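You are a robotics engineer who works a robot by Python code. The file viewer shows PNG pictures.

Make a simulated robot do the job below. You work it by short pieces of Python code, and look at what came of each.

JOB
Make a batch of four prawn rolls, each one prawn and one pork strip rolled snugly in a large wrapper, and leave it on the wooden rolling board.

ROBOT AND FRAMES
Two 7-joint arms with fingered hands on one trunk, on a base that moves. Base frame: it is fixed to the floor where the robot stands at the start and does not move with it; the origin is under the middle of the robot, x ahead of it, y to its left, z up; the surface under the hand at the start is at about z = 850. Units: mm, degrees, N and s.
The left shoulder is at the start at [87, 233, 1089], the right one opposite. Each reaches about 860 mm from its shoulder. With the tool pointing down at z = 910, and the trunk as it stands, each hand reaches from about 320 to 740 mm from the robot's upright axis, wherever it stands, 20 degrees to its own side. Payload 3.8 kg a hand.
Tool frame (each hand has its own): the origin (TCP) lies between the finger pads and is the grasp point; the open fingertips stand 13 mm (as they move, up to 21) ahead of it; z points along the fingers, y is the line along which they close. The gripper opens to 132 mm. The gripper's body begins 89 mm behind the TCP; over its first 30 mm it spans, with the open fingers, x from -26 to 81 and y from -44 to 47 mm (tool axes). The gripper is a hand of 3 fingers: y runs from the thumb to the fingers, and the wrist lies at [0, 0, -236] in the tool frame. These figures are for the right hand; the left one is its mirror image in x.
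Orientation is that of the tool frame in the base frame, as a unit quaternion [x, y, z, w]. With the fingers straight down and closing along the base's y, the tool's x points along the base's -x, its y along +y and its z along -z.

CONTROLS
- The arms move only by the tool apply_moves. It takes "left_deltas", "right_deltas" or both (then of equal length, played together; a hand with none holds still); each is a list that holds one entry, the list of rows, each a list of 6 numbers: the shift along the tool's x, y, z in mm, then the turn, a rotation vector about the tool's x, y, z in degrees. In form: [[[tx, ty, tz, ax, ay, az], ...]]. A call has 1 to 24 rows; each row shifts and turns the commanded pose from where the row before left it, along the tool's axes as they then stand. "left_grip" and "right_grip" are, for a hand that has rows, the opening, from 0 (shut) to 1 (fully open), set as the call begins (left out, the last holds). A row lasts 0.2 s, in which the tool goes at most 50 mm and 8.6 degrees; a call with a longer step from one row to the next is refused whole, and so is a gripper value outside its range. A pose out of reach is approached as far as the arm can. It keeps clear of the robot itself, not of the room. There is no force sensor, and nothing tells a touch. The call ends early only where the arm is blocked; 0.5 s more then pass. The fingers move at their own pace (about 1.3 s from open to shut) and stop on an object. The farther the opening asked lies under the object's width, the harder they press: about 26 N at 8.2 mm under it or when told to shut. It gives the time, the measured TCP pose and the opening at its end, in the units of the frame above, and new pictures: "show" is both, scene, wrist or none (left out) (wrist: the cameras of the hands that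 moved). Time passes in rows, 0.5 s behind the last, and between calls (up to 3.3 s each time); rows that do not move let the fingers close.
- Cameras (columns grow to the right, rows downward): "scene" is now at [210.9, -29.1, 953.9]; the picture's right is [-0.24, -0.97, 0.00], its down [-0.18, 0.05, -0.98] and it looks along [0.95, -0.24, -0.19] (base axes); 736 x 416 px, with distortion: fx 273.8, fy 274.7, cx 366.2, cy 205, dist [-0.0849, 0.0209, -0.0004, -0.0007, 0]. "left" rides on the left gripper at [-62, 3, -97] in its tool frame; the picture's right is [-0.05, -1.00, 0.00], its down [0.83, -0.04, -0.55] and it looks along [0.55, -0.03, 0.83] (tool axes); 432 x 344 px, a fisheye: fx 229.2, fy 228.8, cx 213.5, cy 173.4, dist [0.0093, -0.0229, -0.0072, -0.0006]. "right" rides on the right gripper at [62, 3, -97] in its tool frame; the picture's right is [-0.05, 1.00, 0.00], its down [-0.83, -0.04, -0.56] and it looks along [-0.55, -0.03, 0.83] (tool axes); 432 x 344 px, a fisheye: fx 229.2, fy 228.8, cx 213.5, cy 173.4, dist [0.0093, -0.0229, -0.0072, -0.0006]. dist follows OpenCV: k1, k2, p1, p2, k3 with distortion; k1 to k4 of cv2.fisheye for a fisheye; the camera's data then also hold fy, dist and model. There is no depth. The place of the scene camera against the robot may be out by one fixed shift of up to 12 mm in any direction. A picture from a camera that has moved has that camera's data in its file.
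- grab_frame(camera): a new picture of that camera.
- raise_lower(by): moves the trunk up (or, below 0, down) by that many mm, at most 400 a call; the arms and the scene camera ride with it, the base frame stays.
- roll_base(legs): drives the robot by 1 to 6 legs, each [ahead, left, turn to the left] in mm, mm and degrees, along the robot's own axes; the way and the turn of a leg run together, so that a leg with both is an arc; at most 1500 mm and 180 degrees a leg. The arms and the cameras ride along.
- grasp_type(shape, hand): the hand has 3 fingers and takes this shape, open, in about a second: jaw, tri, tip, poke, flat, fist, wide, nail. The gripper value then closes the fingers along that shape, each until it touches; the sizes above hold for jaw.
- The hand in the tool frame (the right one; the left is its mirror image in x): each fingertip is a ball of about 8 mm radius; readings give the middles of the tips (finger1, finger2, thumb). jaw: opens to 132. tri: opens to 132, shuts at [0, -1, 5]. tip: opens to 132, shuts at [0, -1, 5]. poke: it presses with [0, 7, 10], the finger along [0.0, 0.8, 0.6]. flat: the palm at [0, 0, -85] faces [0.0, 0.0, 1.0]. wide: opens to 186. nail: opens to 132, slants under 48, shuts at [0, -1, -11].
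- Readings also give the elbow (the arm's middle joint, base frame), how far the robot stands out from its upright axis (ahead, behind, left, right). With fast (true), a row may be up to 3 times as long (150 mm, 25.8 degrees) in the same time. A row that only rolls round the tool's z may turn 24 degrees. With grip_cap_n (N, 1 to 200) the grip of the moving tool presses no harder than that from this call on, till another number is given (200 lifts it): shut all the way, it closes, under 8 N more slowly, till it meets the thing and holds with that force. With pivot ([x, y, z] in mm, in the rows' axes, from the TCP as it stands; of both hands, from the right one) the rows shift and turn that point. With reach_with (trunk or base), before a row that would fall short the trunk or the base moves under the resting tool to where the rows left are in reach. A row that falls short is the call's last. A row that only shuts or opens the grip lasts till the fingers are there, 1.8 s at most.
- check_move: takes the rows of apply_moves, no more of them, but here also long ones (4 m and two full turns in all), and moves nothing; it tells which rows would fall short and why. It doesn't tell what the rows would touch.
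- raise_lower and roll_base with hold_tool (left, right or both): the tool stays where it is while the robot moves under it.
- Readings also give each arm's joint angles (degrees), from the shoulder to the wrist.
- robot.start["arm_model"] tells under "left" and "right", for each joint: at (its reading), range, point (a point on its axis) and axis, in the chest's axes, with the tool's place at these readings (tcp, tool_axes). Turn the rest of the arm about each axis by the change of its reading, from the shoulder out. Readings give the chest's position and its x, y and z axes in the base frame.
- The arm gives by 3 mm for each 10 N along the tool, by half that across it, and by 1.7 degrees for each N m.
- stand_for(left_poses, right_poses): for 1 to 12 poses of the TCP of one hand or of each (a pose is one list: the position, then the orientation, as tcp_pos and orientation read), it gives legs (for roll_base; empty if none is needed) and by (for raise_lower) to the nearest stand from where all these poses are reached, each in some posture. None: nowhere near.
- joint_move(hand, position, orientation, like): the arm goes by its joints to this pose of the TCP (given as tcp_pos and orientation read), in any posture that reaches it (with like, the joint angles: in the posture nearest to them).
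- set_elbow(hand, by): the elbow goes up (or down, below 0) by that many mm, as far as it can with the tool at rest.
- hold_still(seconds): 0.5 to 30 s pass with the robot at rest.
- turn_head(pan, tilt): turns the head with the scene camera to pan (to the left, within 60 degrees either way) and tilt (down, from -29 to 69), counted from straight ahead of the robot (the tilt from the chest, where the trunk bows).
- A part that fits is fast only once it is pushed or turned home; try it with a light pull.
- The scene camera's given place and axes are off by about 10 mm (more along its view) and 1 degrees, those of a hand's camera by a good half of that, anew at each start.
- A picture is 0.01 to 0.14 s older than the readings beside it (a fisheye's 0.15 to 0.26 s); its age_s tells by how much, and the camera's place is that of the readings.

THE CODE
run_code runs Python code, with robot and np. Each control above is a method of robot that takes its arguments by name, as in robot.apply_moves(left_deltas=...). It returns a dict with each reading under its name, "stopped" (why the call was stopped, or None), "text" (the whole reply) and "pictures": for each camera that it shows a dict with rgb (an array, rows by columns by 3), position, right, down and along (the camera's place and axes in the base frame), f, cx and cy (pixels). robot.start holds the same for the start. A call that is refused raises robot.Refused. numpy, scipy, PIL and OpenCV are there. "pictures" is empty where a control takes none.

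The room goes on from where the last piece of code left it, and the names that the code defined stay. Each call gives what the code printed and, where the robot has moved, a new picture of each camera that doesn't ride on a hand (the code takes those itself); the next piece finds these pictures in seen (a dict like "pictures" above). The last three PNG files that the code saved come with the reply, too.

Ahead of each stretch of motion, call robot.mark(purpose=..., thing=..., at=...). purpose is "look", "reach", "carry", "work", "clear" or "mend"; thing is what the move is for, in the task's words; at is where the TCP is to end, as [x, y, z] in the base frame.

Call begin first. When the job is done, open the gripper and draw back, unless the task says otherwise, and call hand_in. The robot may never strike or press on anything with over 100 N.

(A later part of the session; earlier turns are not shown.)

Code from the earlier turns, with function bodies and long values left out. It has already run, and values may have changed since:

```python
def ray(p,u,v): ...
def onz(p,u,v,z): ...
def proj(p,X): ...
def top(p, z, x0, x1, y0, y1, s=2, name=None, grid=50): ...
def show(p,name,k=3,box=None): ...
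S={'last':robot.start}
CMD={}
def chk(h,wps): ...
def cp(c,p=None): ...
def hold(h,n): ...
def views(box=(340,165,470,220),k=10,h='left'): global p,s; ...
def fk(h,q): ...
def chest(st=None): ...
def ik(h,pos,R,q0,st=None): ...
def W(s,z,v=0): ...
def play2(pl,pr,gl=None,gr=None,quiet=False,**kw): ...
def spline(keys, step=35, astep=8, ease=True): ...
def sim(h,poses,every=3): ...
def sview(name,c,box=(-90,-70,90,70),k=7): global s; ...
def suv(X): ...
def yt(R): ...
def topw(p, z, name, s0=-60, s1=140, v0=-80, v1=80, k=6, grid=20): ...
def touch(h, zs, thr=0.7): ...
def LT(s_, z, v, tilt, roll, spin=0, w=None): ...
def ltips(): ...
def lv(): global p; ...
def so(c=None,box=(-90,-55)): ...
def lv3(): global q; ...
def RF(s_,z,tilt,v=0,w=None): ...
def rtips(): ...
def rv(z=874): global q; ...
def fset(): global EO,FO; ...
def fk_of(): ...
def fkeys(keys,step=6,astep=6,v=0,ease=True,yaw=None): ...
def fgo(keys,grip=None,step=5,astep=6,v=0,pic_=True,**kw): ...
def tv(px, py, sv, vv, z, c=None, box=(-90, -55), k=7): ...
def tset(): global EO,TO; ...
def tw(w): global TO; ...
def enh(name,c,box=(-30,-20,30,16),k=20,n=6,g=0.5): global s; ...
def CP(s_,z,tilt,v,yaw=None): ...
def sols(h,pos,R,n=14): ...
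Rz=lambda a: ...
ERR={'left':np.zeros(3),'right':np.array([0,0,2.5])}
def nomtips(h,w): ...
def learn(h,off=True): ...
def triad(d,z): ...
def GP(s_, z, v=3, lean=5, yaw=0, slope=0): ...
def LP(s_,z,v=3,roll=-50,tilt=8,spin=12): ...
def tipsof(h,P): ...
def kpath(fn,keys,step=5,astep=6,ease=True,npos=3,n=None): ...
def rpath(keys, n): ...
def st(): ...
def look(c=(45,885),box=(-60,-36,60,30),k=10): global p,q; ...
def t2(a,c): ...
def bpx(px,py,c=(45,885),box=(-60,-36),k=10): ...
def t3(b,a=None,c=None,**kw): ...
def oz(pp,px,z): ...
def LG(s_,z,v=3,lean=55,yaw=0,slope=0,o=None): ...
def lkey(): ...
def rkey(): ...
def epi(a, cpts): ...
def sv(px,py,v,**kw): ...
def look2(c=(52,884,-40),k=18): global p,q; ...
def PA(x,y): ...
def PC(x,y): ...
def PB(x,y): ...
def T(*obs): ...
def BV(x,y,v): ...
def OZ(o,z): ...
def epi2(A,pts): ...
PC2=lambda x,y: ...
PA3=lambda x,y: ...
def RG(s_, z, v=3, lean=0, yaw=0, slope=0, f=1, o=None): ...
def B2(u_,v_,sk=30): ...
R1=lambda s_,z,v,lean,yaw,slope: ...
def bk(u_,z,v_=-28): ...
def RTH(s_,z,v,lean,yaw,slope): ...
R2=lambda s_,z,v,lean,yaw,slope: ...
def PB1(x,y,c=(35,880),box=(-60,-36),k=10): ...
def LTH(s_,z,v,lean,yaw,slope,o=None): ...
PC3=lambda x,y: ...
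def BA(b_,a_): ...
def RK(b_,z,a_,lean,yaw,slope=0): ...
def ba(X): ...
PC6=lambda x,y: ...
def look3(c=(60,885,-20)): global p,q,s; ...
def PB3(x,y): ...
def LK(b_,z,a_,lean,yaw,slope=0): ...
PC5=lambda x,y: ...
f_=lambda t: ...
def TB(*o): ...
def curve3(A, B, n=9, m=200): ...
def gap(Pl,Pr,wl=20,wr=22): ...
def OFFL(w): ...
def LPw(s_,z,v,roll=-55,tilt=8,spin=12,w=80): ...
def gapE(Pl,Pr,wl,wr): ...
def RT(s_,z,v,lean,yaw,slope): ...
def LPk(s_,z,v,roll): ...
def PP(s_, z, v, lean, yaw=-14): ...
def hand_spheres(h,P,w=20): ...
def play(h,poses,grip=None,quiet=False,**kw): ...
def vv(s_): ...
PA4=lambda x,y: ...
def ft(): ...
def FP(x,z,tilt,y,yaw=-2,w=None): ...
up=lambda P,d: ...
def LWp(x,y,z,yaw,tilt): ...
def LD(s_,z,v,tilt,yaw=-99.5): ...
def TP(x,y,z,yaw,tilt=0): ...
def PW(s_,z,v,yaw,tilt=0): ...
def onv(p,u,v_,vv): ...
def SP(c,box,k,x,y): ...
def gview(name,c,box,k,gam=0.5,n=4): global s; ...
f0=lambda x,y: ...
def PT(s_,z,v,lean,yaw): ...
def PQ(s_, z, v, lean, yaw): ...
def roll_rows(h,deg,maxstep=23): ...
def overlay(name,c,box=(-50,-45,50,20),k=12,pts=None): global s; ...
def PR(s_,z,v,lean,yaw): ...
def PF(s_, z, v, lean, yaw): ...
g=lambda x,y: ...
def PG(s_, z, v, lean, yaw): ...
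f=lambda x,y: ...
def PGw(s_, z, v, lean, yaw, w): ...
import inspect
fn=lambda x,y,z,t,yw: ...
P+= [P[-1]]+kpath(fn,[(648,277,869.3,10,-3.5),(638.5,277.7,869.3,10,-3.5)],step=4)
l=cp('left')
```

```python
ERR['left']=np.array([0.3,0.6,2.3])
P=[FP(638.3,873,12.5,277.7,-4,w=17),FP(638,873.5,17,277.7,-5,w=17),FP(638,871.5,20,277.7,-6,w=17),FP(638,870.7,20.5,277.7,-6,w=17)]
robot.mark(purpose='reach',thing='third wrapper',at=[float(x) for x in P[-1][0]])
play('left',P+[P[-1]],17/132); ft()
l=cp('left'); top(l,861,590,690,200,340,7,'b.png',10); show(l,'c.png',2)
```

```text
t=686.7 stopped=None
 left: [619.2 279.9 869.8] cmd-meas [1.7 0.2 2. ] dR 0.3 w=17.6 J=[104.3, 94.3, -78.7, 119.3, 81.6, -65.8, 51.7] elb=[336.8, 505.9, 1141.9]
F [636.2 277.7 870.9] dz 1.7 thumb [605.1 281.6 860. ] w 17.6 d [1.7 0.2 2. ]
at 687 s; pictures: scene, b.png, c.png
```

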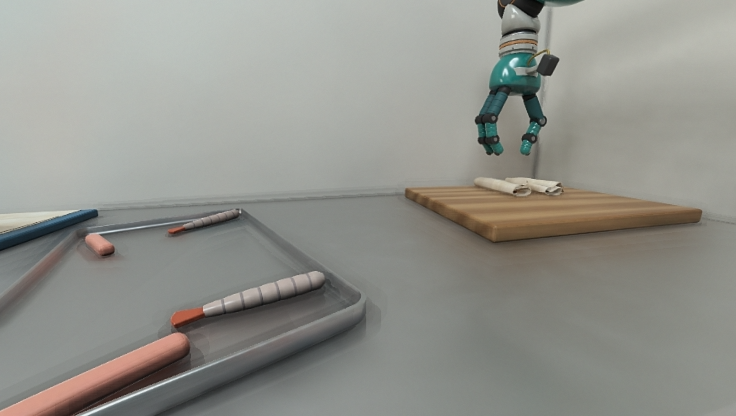

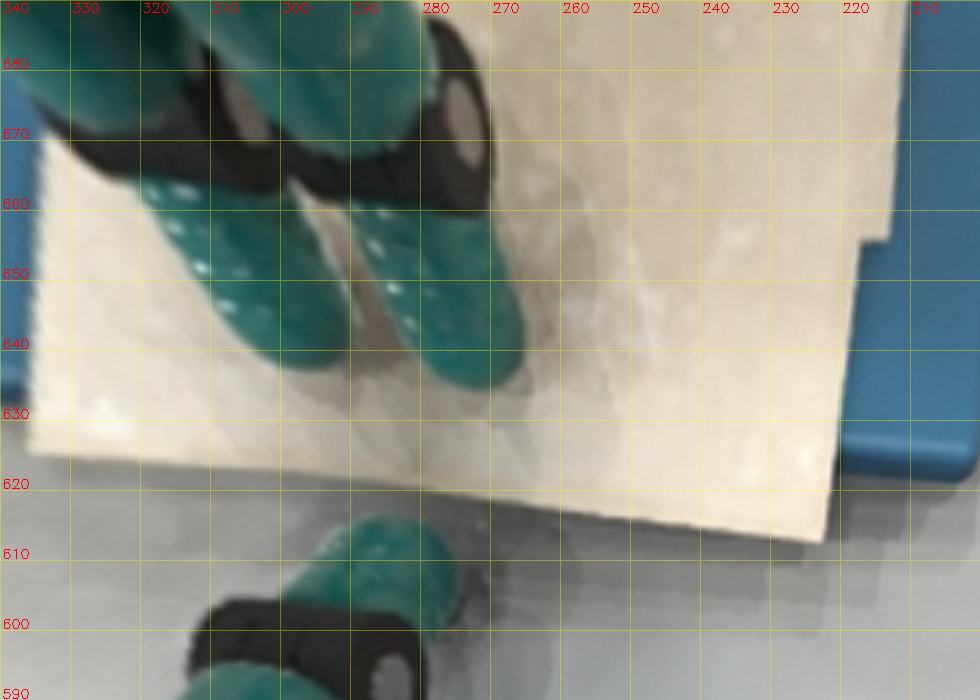

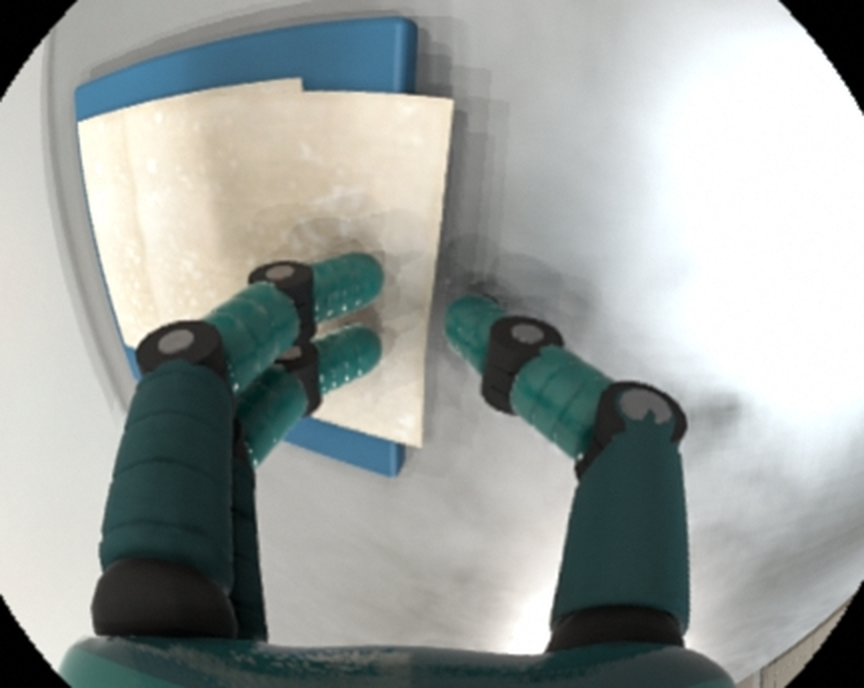

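```python
p0,R0=CMD['left']
P=[(p0+np.array([0,0,dz]),R0) for dz in (0.3,1.0,1.7,2.2,2.2)]
robot.mark(purpose='reach',thing='third wrapper',at=[float(x) for x in P[-1][0]])
play('left',P,0,grip_cap_n=6); ft()
l=cp('left'); top(l,865,590,690,200,340,7,'b.png',10); show(l,'c.png',2)
```

```text
t=688.3 stopped=None
 left: [620.3 280.1 873.1] cmd-meas [0.6 0.  0.9] dR 0.4 w=0.0 J=[104.6, 94.3, -78.4, 119.3, 81.8, -66.1, 51.6] elb=[336.5, 507.0, 1143.9]
F [629.4 279.  871.2] dz -1.1 thumb [619.6 279.8 868.8] w 0.0 d [0.6 0.  0.9]
at 688 s; pictures: scene, b.png, c.png
```

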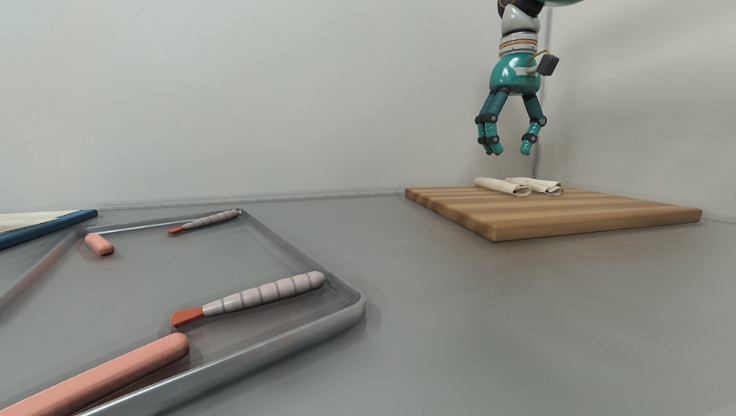

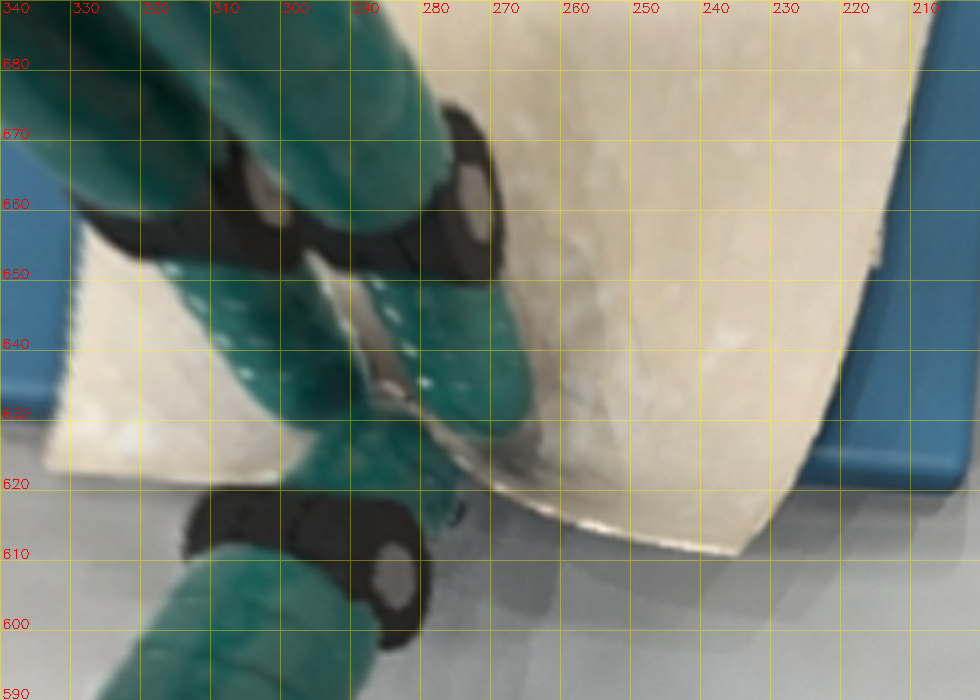

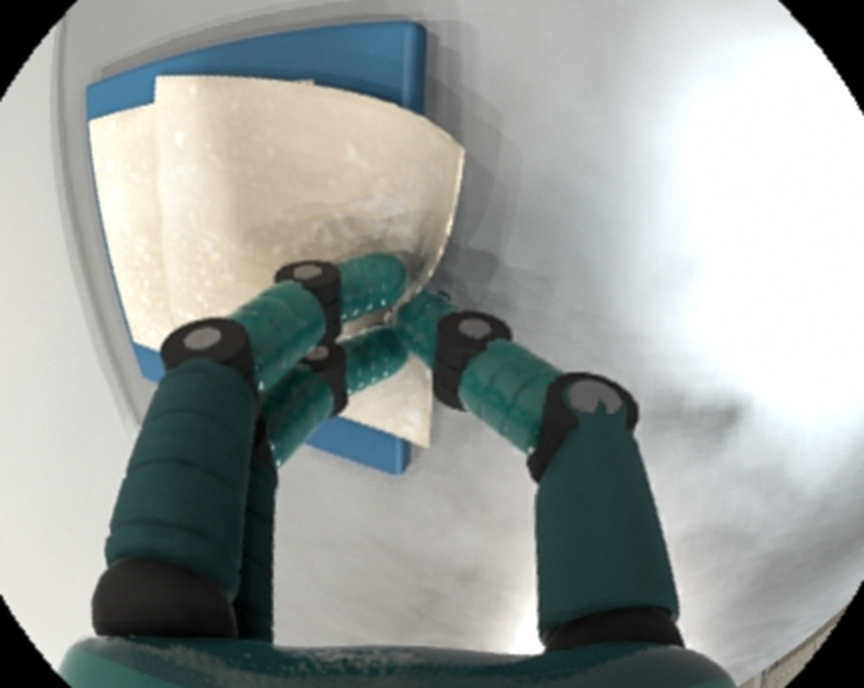

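```python
p0,R0=CMD['left']; print(p0)
keys=[(p0[0],p0[1],p0[2],-6,20.5),(p0[0]+1,p0[1],895,-6,20.5),(p0[0]+10,p0[1]-1,935,-6,20.5),(p0[0]+25,p0[1]-3,980,-6,20.5),(p0[0]+35,p0[1]-4,1015,-6,20.5)]
P=kpath(LWp,keys,step=14)
robot.mark(purpose='carry',thing='third wrapper',at=[float(x) for x in W(-3,883.5,5)])
play('left',P+[P[-1]]); ft()
l=cp('left'); show(l,'c.png',2); s=cp('scene'); show(s,'a.png',2)
```

```text
[620.9 280.1 874. ]
t=691.2 stopped=None
 left: [ 654.7  277.1 1012.3] cmd-meas [ 1.2 -1.   2.7] dR 0.2 w=0.0 J=[116.6, 89.6, -69.5, 104.7, 94.3, -84.8, 41.6] elb=[354.0, 486.9, 1171.8]
F [ 660.6  276.  1009.8] dz -0.3 thumb [ 654.2  277.2 1008.2] w 0.0 d [ 1.2 -1.   2.7]
at 692 s; pictures: scene, c.png, a.png
```

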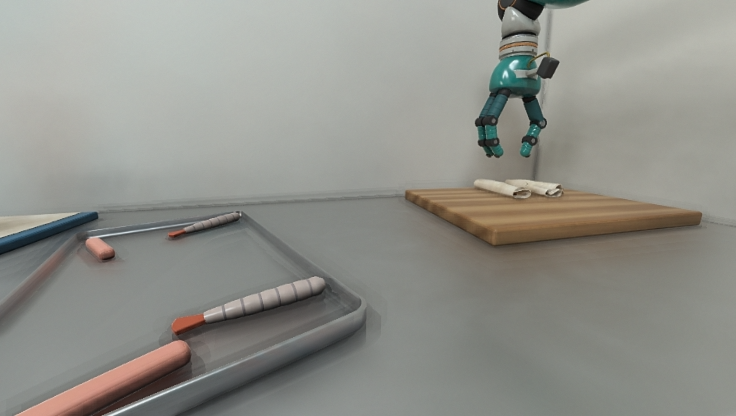

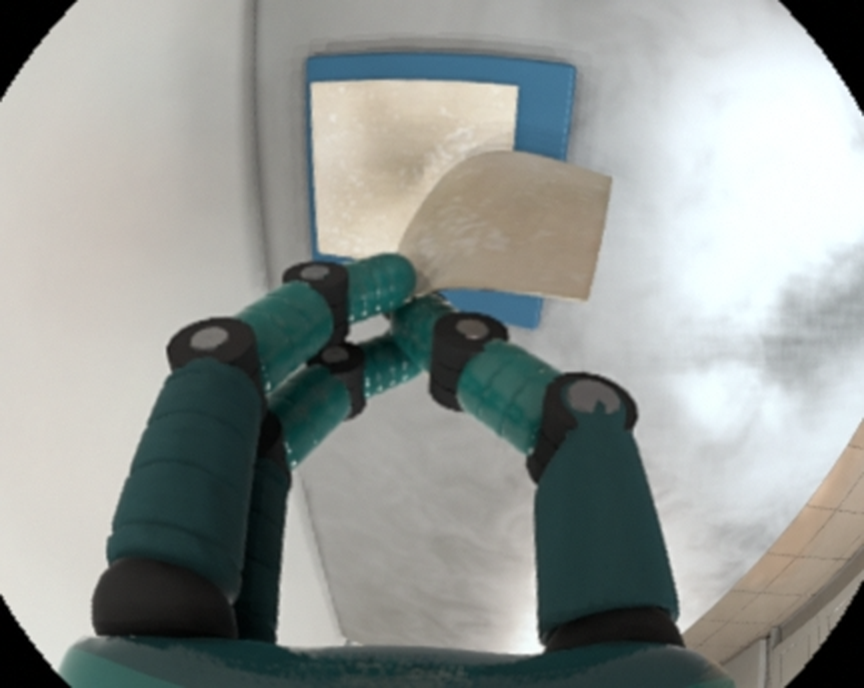

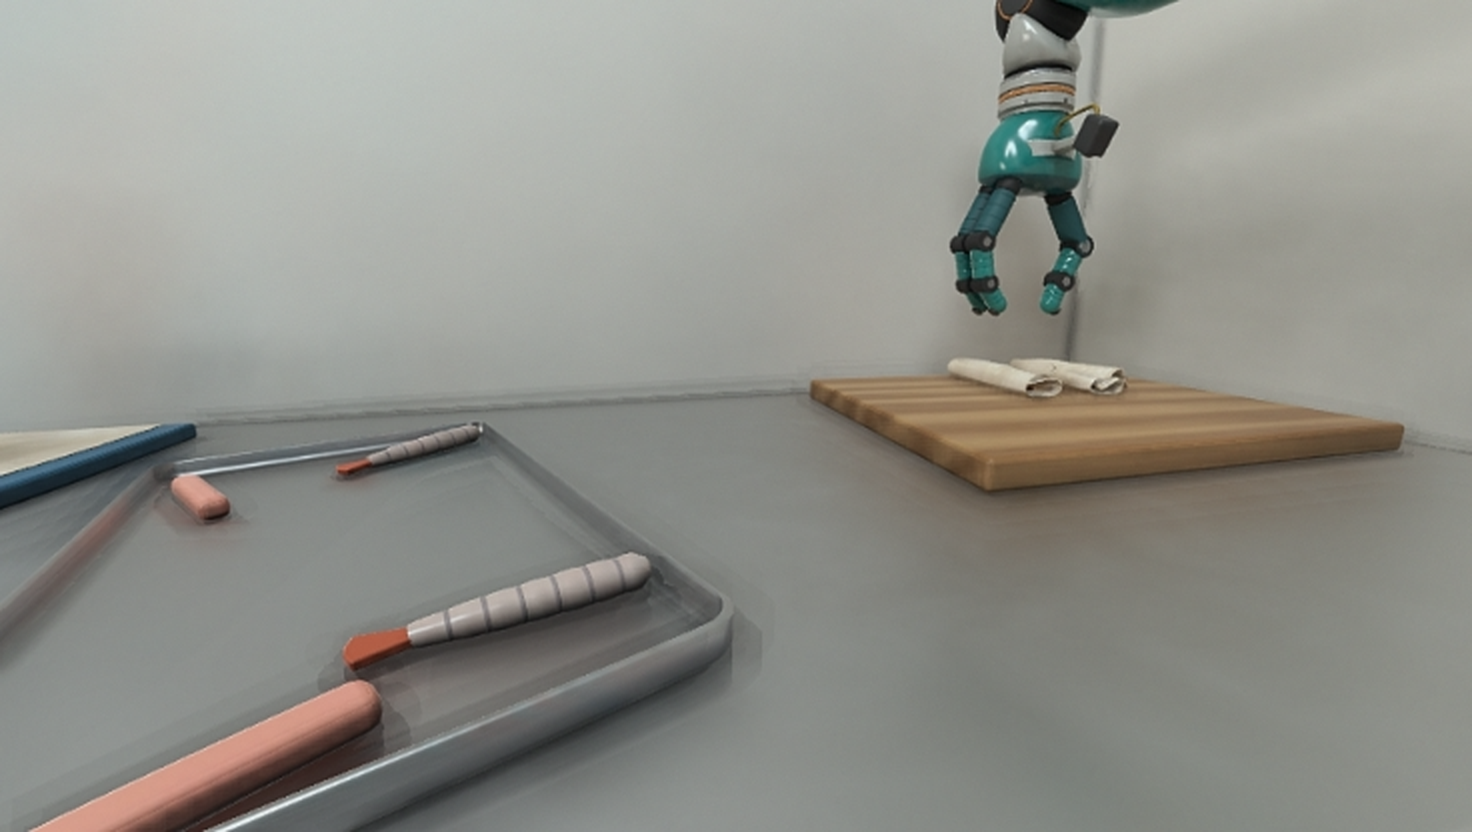

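```python
l=cp('left'); show(l,'c.png',2); show(l,'b.png',6,(160,60,330,220)); print(S['last'].get('left_fingertips'), l.get('age_s'))
```

```text
[[-12.3, 6.5, 5.3], [11.4, 2.9, 3.5], [0.1, -1.9, 3.7]] 0.214
at 694 s; pictures: c.png, b.png
```

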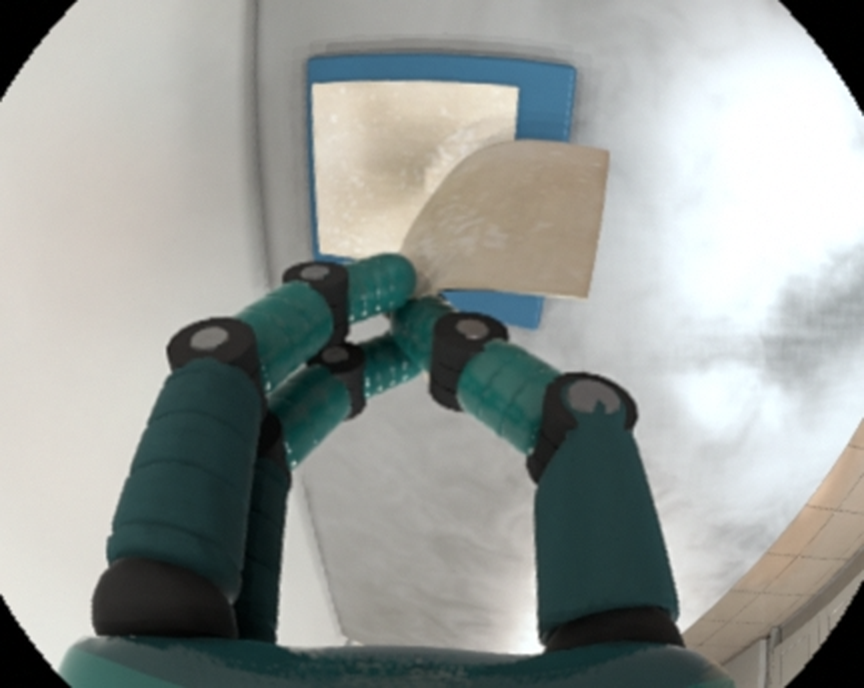

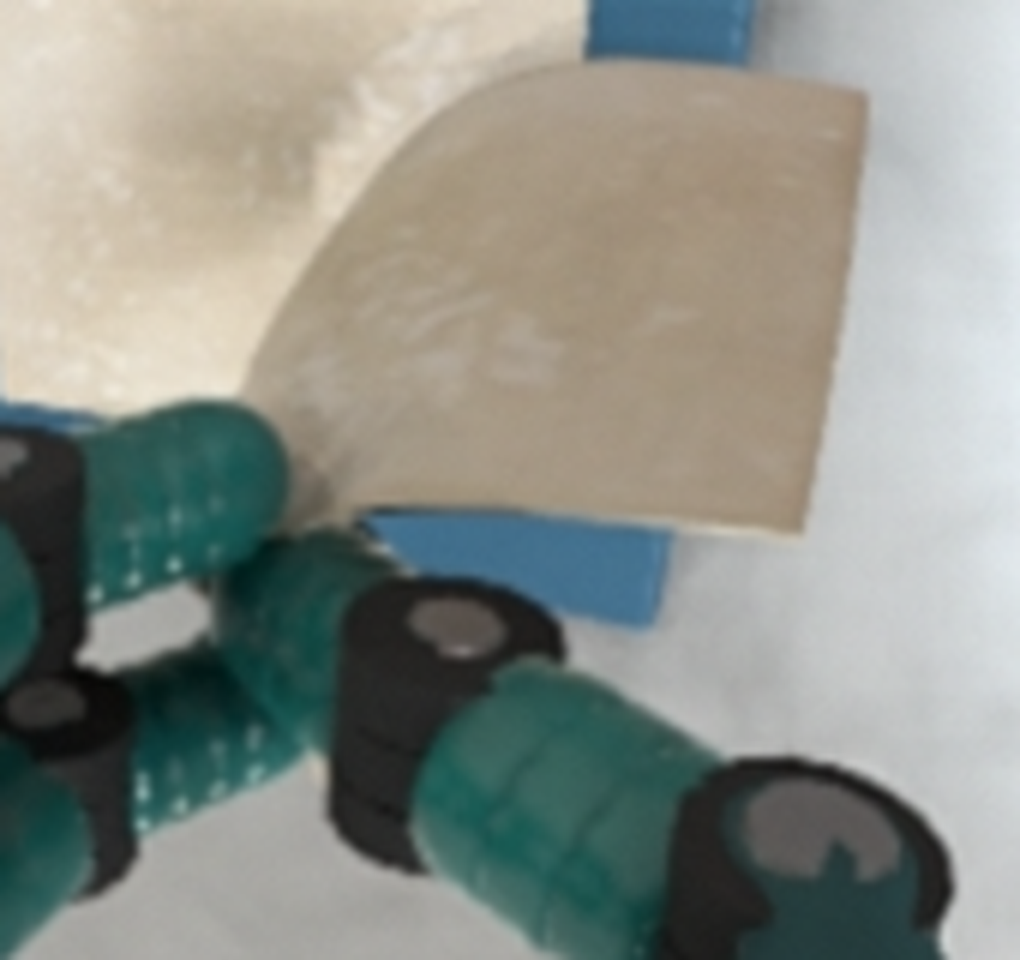

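```python
p0,R0=CMD['left']; X=W(65,1012,5)+ERR['left']
keys=[(p0[0],p0[1],p0[2],-6,20.5),(640,130,1025,-35,20),(590,-130,1025,-80,30),(X[0],X[1],X[2],-99.5,38)]
P=kpath(LWp,keys,step=26,astep=6); print(len(P))
robot.mark(purpose='carry',thing='third wrapper',at=[float(x) for x in W(-3,883.5,5)])
play('left',P[:24]); 
if len(P)>24: play('left',P[24:])
st()
l=cp('left'); show(l,'c.png',2); s=cp('scene'); show(s,'a.png',3,(330,60,680,300))
```

```text
26
t=699.0 stopped=None
 left: [ 557.2 -304.3 1014.7] cmd-meas [0.6 1.1 2.3] dR 0.4 w=0.0 J=[126.0, 14.4, -62.4, 58.0, 103.5, -69.4, -22.7] elb=[472.5, 108.1, 1132.8]
t=699.9 stopped=None
 left: [ 548.7 -338.2 1011.1] cmd-meas [ 2.4 -1.9  3.2] dR 0.3 w=0.0 J=[127.3, 7.5, -60.8, 48.3, 103.9, -69.4, -28.4] elb=[456.0, 74.0, 1130.3]
L [[71.6, -9.6, 1009.8], [67.4, 13.9, 1010.2], [63.0, 3.0, 1007.6]] w 0.0 d [ 2.4 -1.9  3.2] elb [456.0, 74.0, 1130.3]
R [[140.7, 105.6, 943.2], [140.3, 130.7, 943.0], [204.4, 117.9, 943.8]] w 46.9 d [-1.6 -0.3  1.6] elb [344.3, -477.0, 1178.0]
at 701 s; pictures: scene, c.png, a.png
```

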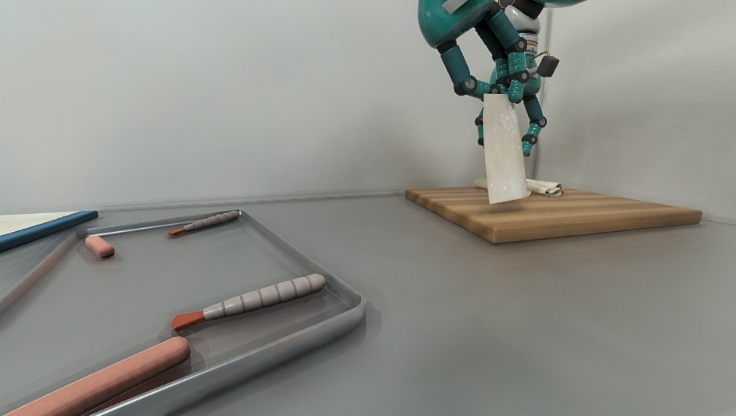

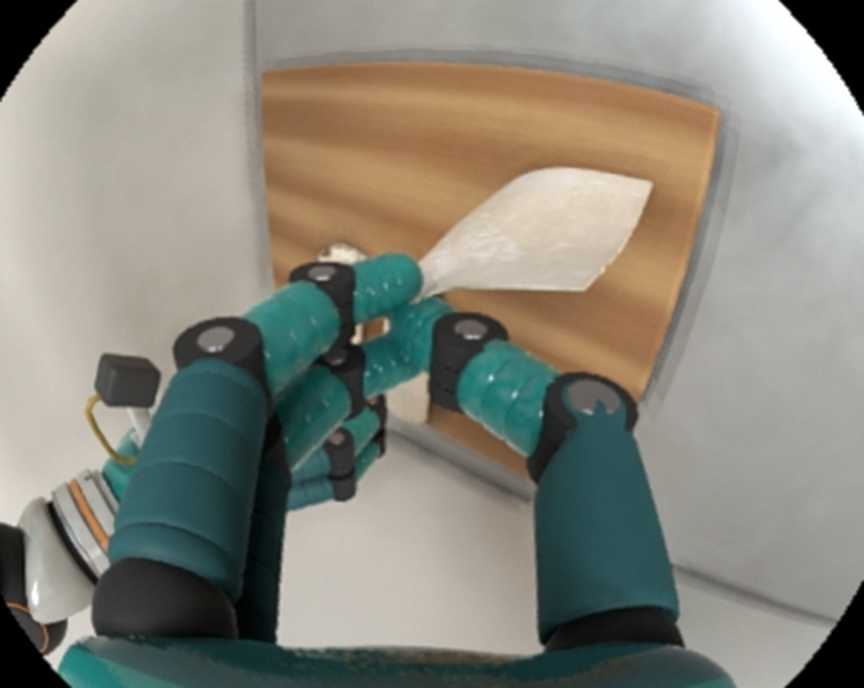

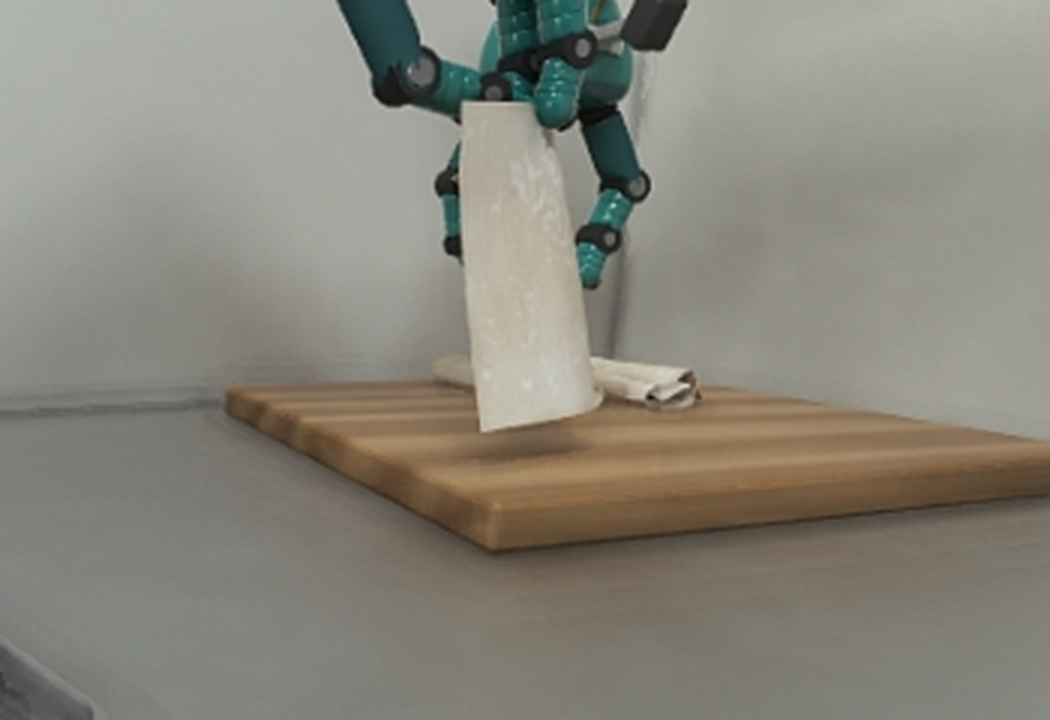

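```python
learn('left',False)
c=suv(CMD['left'][0]-ERR['left']); print(c)
keys=[(c[0],c[2],c[1],38),(88,1008,5,38),(101,999,5,38),(97,988,5,37),(82,980,5,35),(64,970,5,33),(40,950,5,31)]
P=kpath(LD,keys,step=9); sim('left',P,3)
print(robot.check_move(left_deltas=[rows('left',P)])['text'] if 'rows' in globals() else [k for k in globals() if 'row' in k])
```

```text
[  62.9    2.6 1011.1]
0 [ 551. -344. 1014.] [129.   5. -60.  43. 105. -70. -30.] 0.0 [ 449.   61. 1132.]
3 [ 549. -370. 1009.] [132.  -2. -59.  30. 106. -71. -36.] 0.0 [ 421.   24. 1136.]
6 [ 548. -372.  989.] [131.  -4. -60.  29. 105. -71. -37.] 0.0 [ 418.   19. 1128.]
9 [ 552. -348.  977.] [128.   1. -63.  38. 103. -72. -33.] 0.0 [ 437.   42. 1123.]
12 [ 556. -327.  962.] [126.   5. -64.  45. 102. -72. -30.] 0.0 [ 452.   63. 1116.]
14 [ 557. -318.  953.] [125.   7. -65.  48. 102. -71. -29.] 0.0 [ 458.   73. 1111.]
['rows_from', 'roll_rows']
at 701 s; pictures: none, as the robot has not moved
```

```python
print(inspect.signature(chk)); print(chk('left',P))
```

```text
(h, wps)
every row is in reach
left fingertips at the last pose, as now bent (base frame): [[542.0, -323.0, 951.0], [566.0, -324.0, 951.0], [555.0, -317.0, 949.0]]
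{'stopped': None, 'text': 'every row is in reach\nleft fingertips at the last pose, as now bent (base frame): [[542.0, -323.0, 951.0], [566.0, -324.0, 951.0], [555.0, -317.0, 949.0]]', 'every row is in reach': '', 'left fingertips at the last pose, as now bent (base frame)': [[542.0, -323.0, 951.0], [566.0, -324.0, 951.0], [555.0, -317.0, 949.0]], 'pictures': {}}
at 702 s; pictures: scene
```

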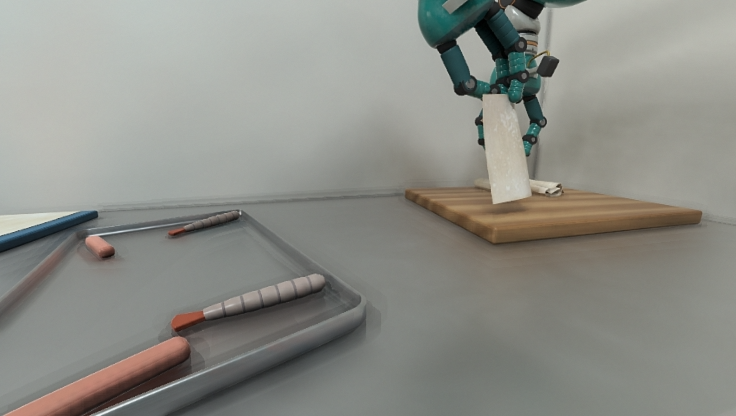

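```python
play('left',P+[P[-1]]); st()
l=cp('left'); show(l,'c.png',2); s=cp('scene'); show(s,'a.png',3,(330,60,680,300)); r=cp('right'); topw(r,869,'b.png',-30,200,-80,120,4)
```

```text
t=705.0 stopped=None
 left: [ 554.2 -317.6  953.3] cmd-meas [ 3.1 -0.3 -0.1] dR 0.2 w=0.0 J=[122.8, 6.8, -64.7, 49.8, 100.2, -70.8, -28.0] elb=[456.2, 75.6, 1112.3]
L [[50.2, -7.5, 951.0], [46.0, 16.0, 951.8], [41.3, 5.0, 949.8]] w 0.0 d [ 3.1 -0.3 -0.1] elb [456.2, 75.6, 1112.3]
R [[140.0, 106.2, 943.6], [140.6, 130.6, 942.9], [204.7, 117.9, 943.7]] w 46.9 d [-1.5  0.   1.7] elb [342.9, -473.9, 1184.8]
at 705 s; pictures: scene, c.png, a.png, b.png
```

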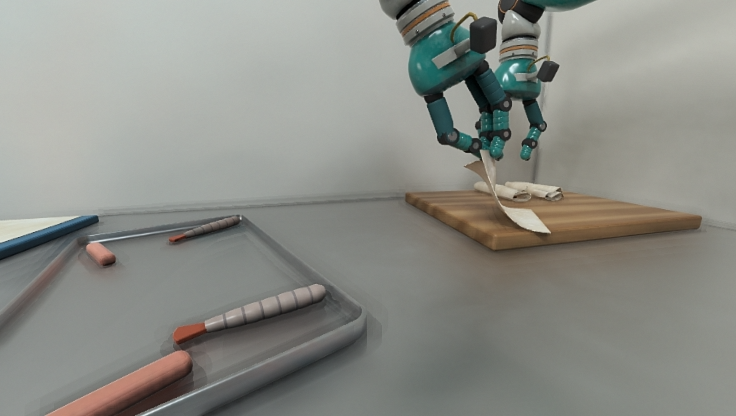

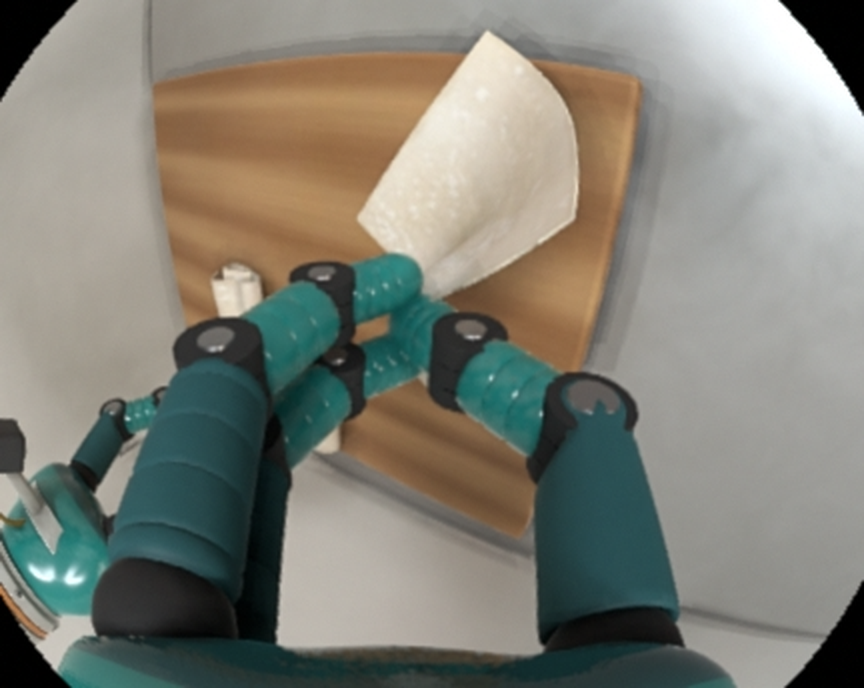

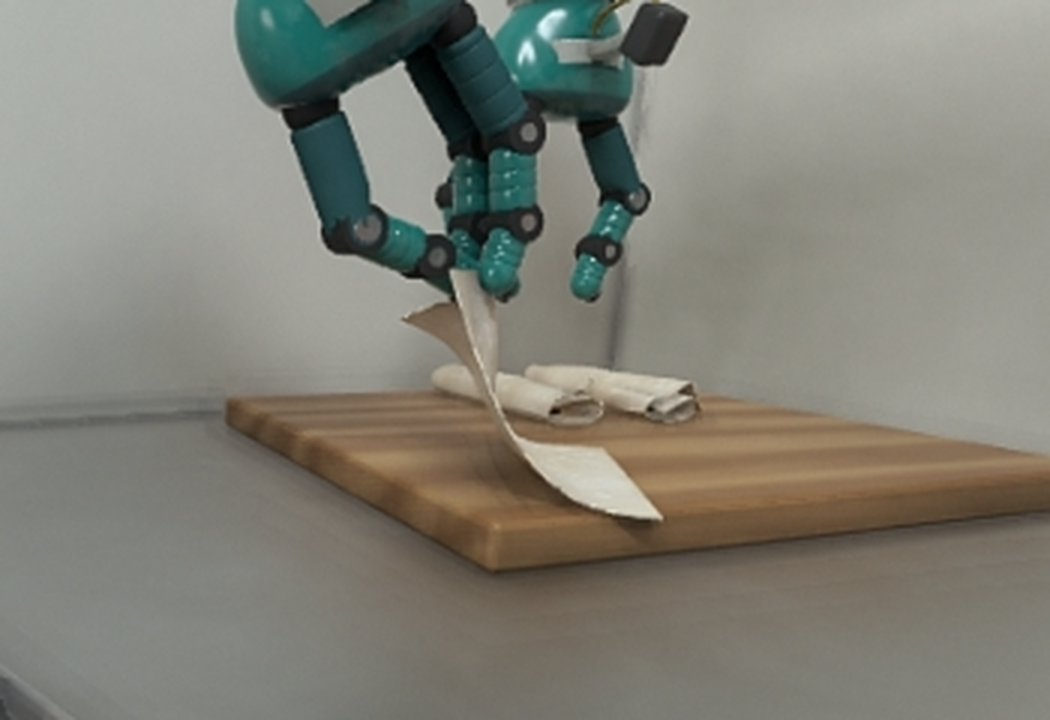

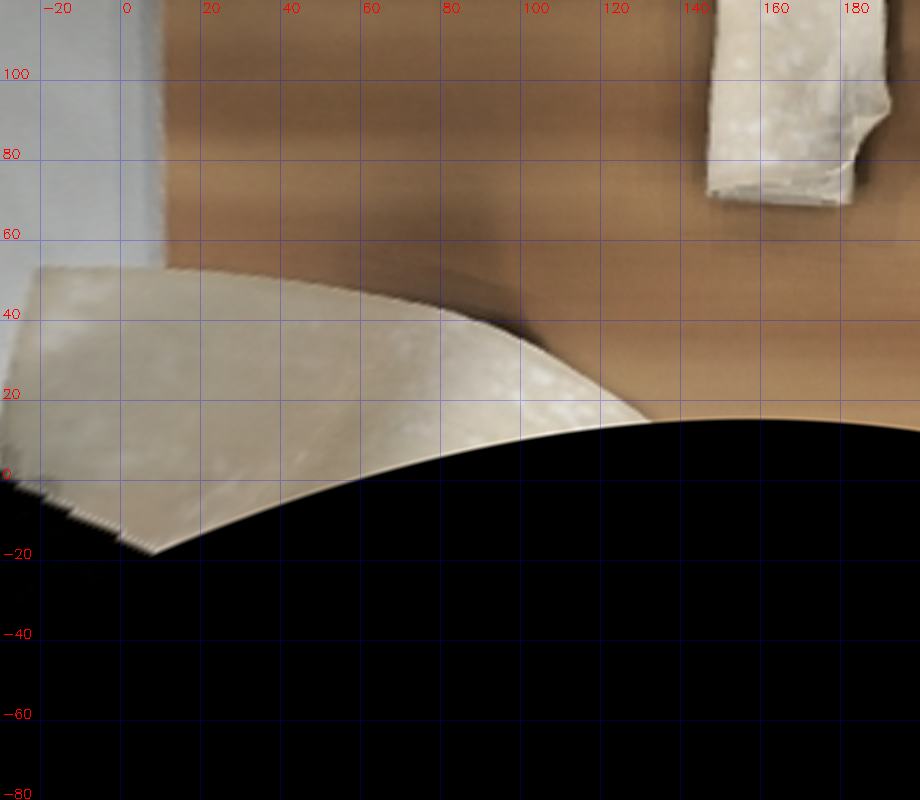

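```python
def tri(obs):
    A=np.zeros((3,3)); b=np.zeros(3)
    for p,u,v in obs:
        d=ray(p,u,v); d=d/np.linalg.norm(d); M=np.eye(3)-np.outer(d,d); A+=M; b+=M@np.array(p['position'])
    X=np.linalg.solve(A,b); return suv(X).round(1)
sc=lambda x,y:(s,330+x/3-0.5,60+y/3-0.5); lc=lambda x,y:(l,x/2-0.5,y/2-0.5)
print('near bottom',tri([sc(662,519),lc(488,31)]),suv(onz(*lc(488,31),868)).round(1))
print('far bottom',tri([sc(602,448),lc(357,218)]),suv(onz(*lc(357,218),869)).round(1))
print('near top',tri([sc(450,271),lc(576,218)]))
uv=proj(r,W(-21,869,53))[0]
print('far top',tri([sc(402,319),(r,uv[0],uv[1])]))
show(r,'b.png',2)
```

```text
near bottom [ 68.4 -80.4 869. ] [ 68.5 -80.3 868. ]
far bottom [128.1  12.8 870.6] [129.5  13.3 869. ]
near top [  8.1 -32.5 951.7]
far top [ 41.3  51.6 927.8]
at 705 s; pictures: b.png
```

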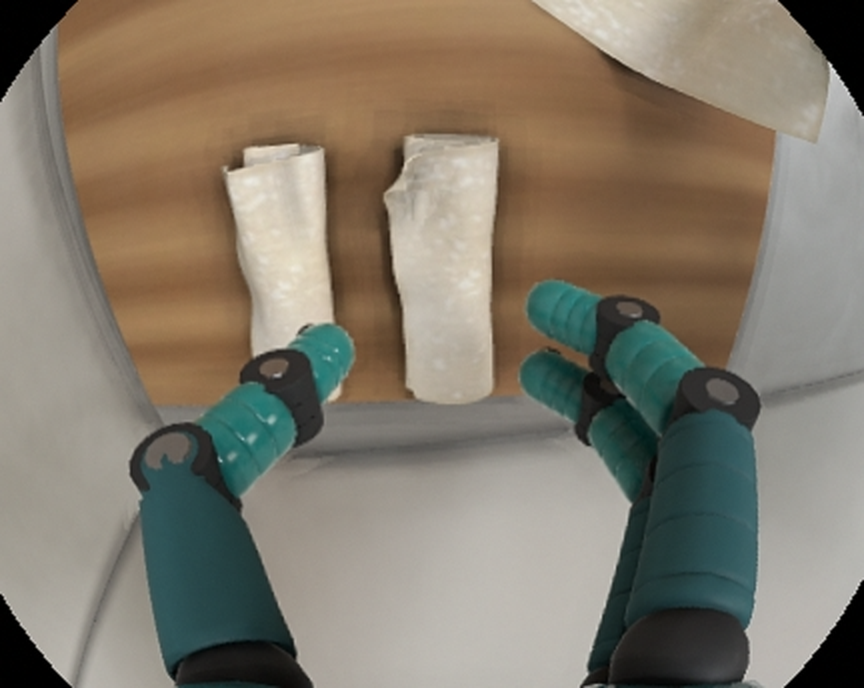

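```python
c=suv(CMD['left'][0]-ERR['left'])
keys=[(c[0],c[2],c[1],31,-99.5),(62,975,9,33,-88),(86,993,12,35,-75),(98,999,12,35,-69)]
P=kpath(LD,keys,step=9,astep=5); sim('left',P,3)
robot.mark(purpose='mend',thing='third wrapper',at=[float(x) for x in P[-1][0]])
play('left',P+[P[-1]]*2); st()
l=cp('left'); show(l,'c.png',2); s=cp('scene'); show(s,'a.png',3,(330,60,680,300)); r=cp('right'); show(r,'b.png',2)
```

```text
0 [ 557. -320.  957.] [124.   6. -65.  48. 100. -71. -27.] 0.0 [ 457.   72. 1115.]
3 [ 558. -338.  976.] [126.   6. -66.  50.  98. -67. -15.] 0.0 [ 452.   67. 1128.]
6 [ 557. -358.  992.] [129.   5. -68.  51.  93. -64.   0.] 0.0 [ 445.   57. 1141.]
9 [ 555. -376. 1002.] [133.   1. -70.  48.  90. -63.  13.] 0.0 [ 427.   36. 1154.]
t=707.5 stopped=None
 left: [ 552.1 -376.1 1003.1] cmd-meas [ 2.5 -0.1 -0.9] dR 0.2 w=0.0 J=[132.3, 1.2, -68.7, 49.2, 88.4, -63.6, 13.5] elb=[431.3, 38.2, 1151.3]
L [[113.3, 6.1, 1001.5], [97.7, 24.2, 1001.9], [99.4, 12.4, 999.6]] w 0.0 d [ 2.5 -0.1 -0.9] elb [431.3, 38.2, 1151.3]
R [[139.8, 106.3, 943.6], [140.4, 130.7, 942.9], [204.5, 117.9, 943.7]] w 46.9 d [-1.6 -0.2  1.7] elb [342.9, -473.9, 1184.8]
at 709 s; pictures: scene, c.png, a.png, b.png
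```

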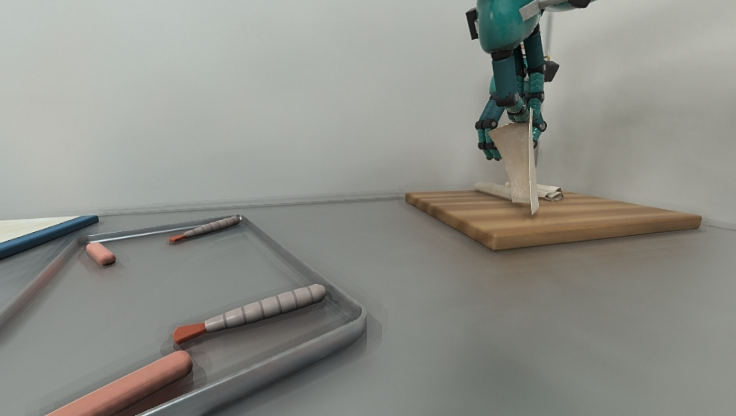

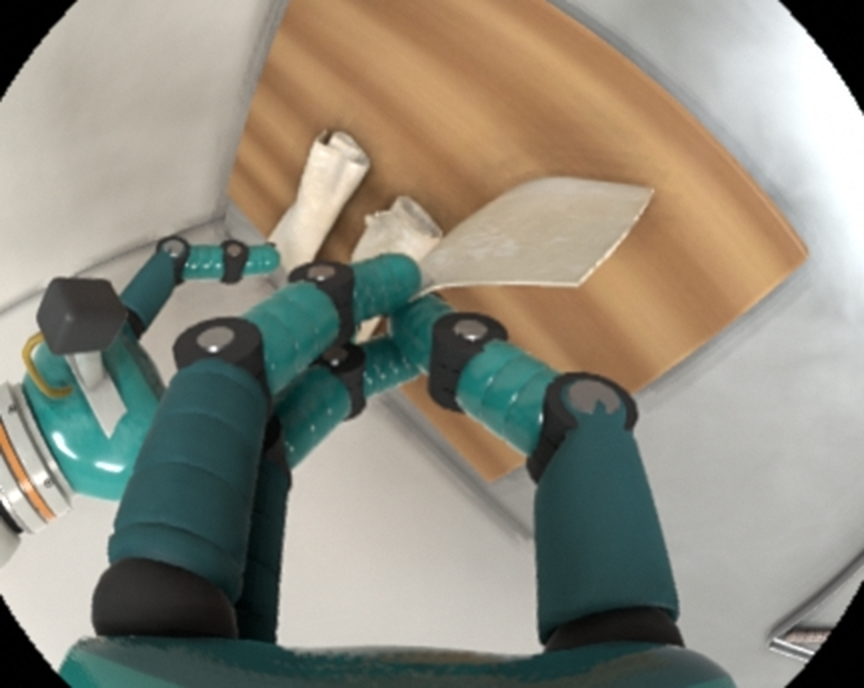

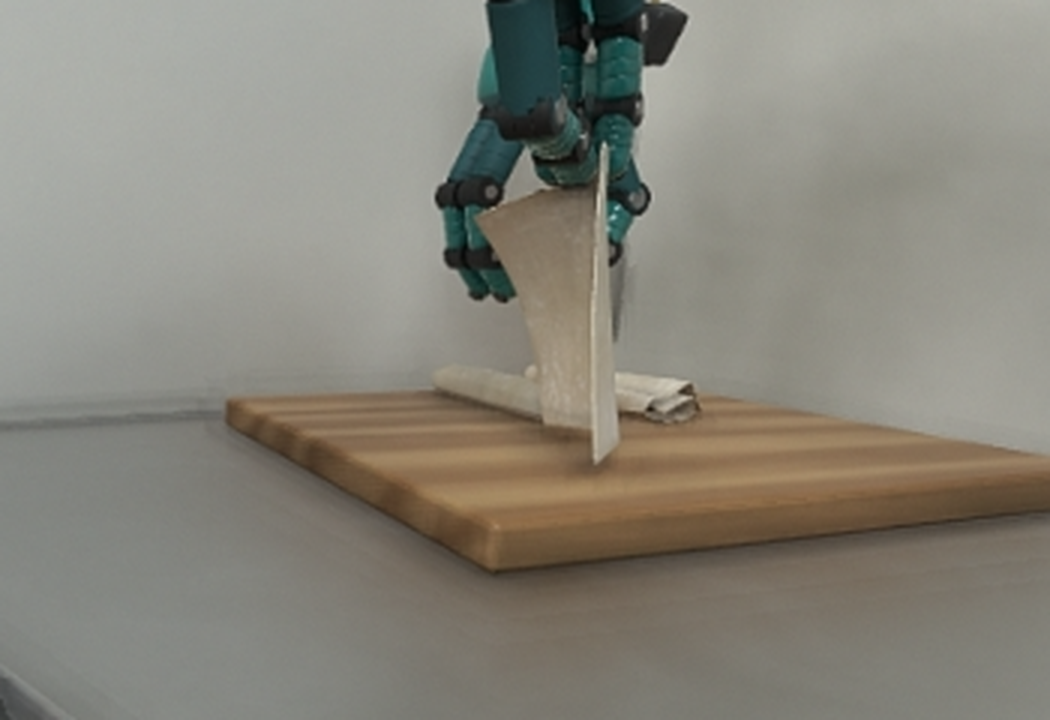

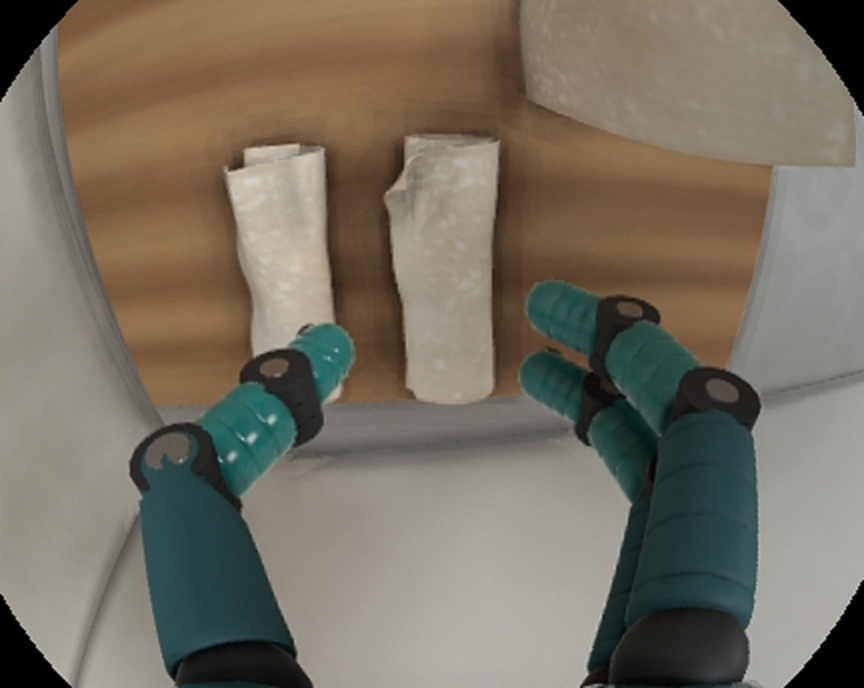

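```python
sc=lambda x,y:(s,330+x/3-0.5,60+y/3-0.5); lc=lambda x,y:(l,x/2-0.5,y/2-0.5); rc=lambda x,y:(r,x/2-0.5,y/2-0.5)
print('near bottom',tri([sc(595,464),lc(653,189)]))
print('near top',tri([sc(604,143),lc(579,285)]))
print('far bottom',tri([sc(543,424),rc(527,97)]))
print('far top',tri([sc(476,217),rc(855,165)]))
```

```text
near bottom [ 82.8 -32.1 876.1]
near top [ 77.3 -26.9 999.8]
far bottom [133.8  56.2 872.4]
far top [ 76.9  51.6 975.8]
at 709 s; pictures: none, as the robot has not moved
```

```python
c=suv(CMD['left'][0]-ERR['left'])
keys=[(c[0],c[2],c[1],35,-69),(95,988,14,35,-69),(82,979,15,34,-69),(64,968,15,33,-69),(42,949,15,31,-69)]
P=kpath(LD,keys,step=9,astep=5)
robot.mark(purpose='carry',thing='third wrapper',at=[float(x) for x in W(-3,883.5,5)])
play('left',P+[P[-1]]); st()
l=cp('left'); show(l,'c.png',2); s=cp('scene'); show(s,'a.png',3,(330,60,680,300)); topw(l,869,'b.png',-30,200,-100,120,4)
```

```text
t=711.1 stopped=None
 left: [ 562.8 -321.9  951.8] cmd-meas [4.  0.4 0.4] dR 0.3 w=0.0 J=[125.2, 9.7, -72.5, 63.2, 86.1, -63.6, 17.3] elb=[460.6, 86.0, 1130.1]
L [[58.0, 7.7, 949.6], [42.4, 25.8, 950.3], [44.0, 13.9, 948.3]] w 0.0 d [4.  0.4 0.4] elb [460.6, 86.0, 1130.1]
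R [[139.9, 106.2, 943.6], [140.5, 130.6, 942.9], [204.6, 117.8, 943.7]] w 46.9 d [-1.5 -0.1  1.7] elb [345.2, -473.8, 1188.5]
at 711 s; pictures: scene, c.png, a.png, b.png
```

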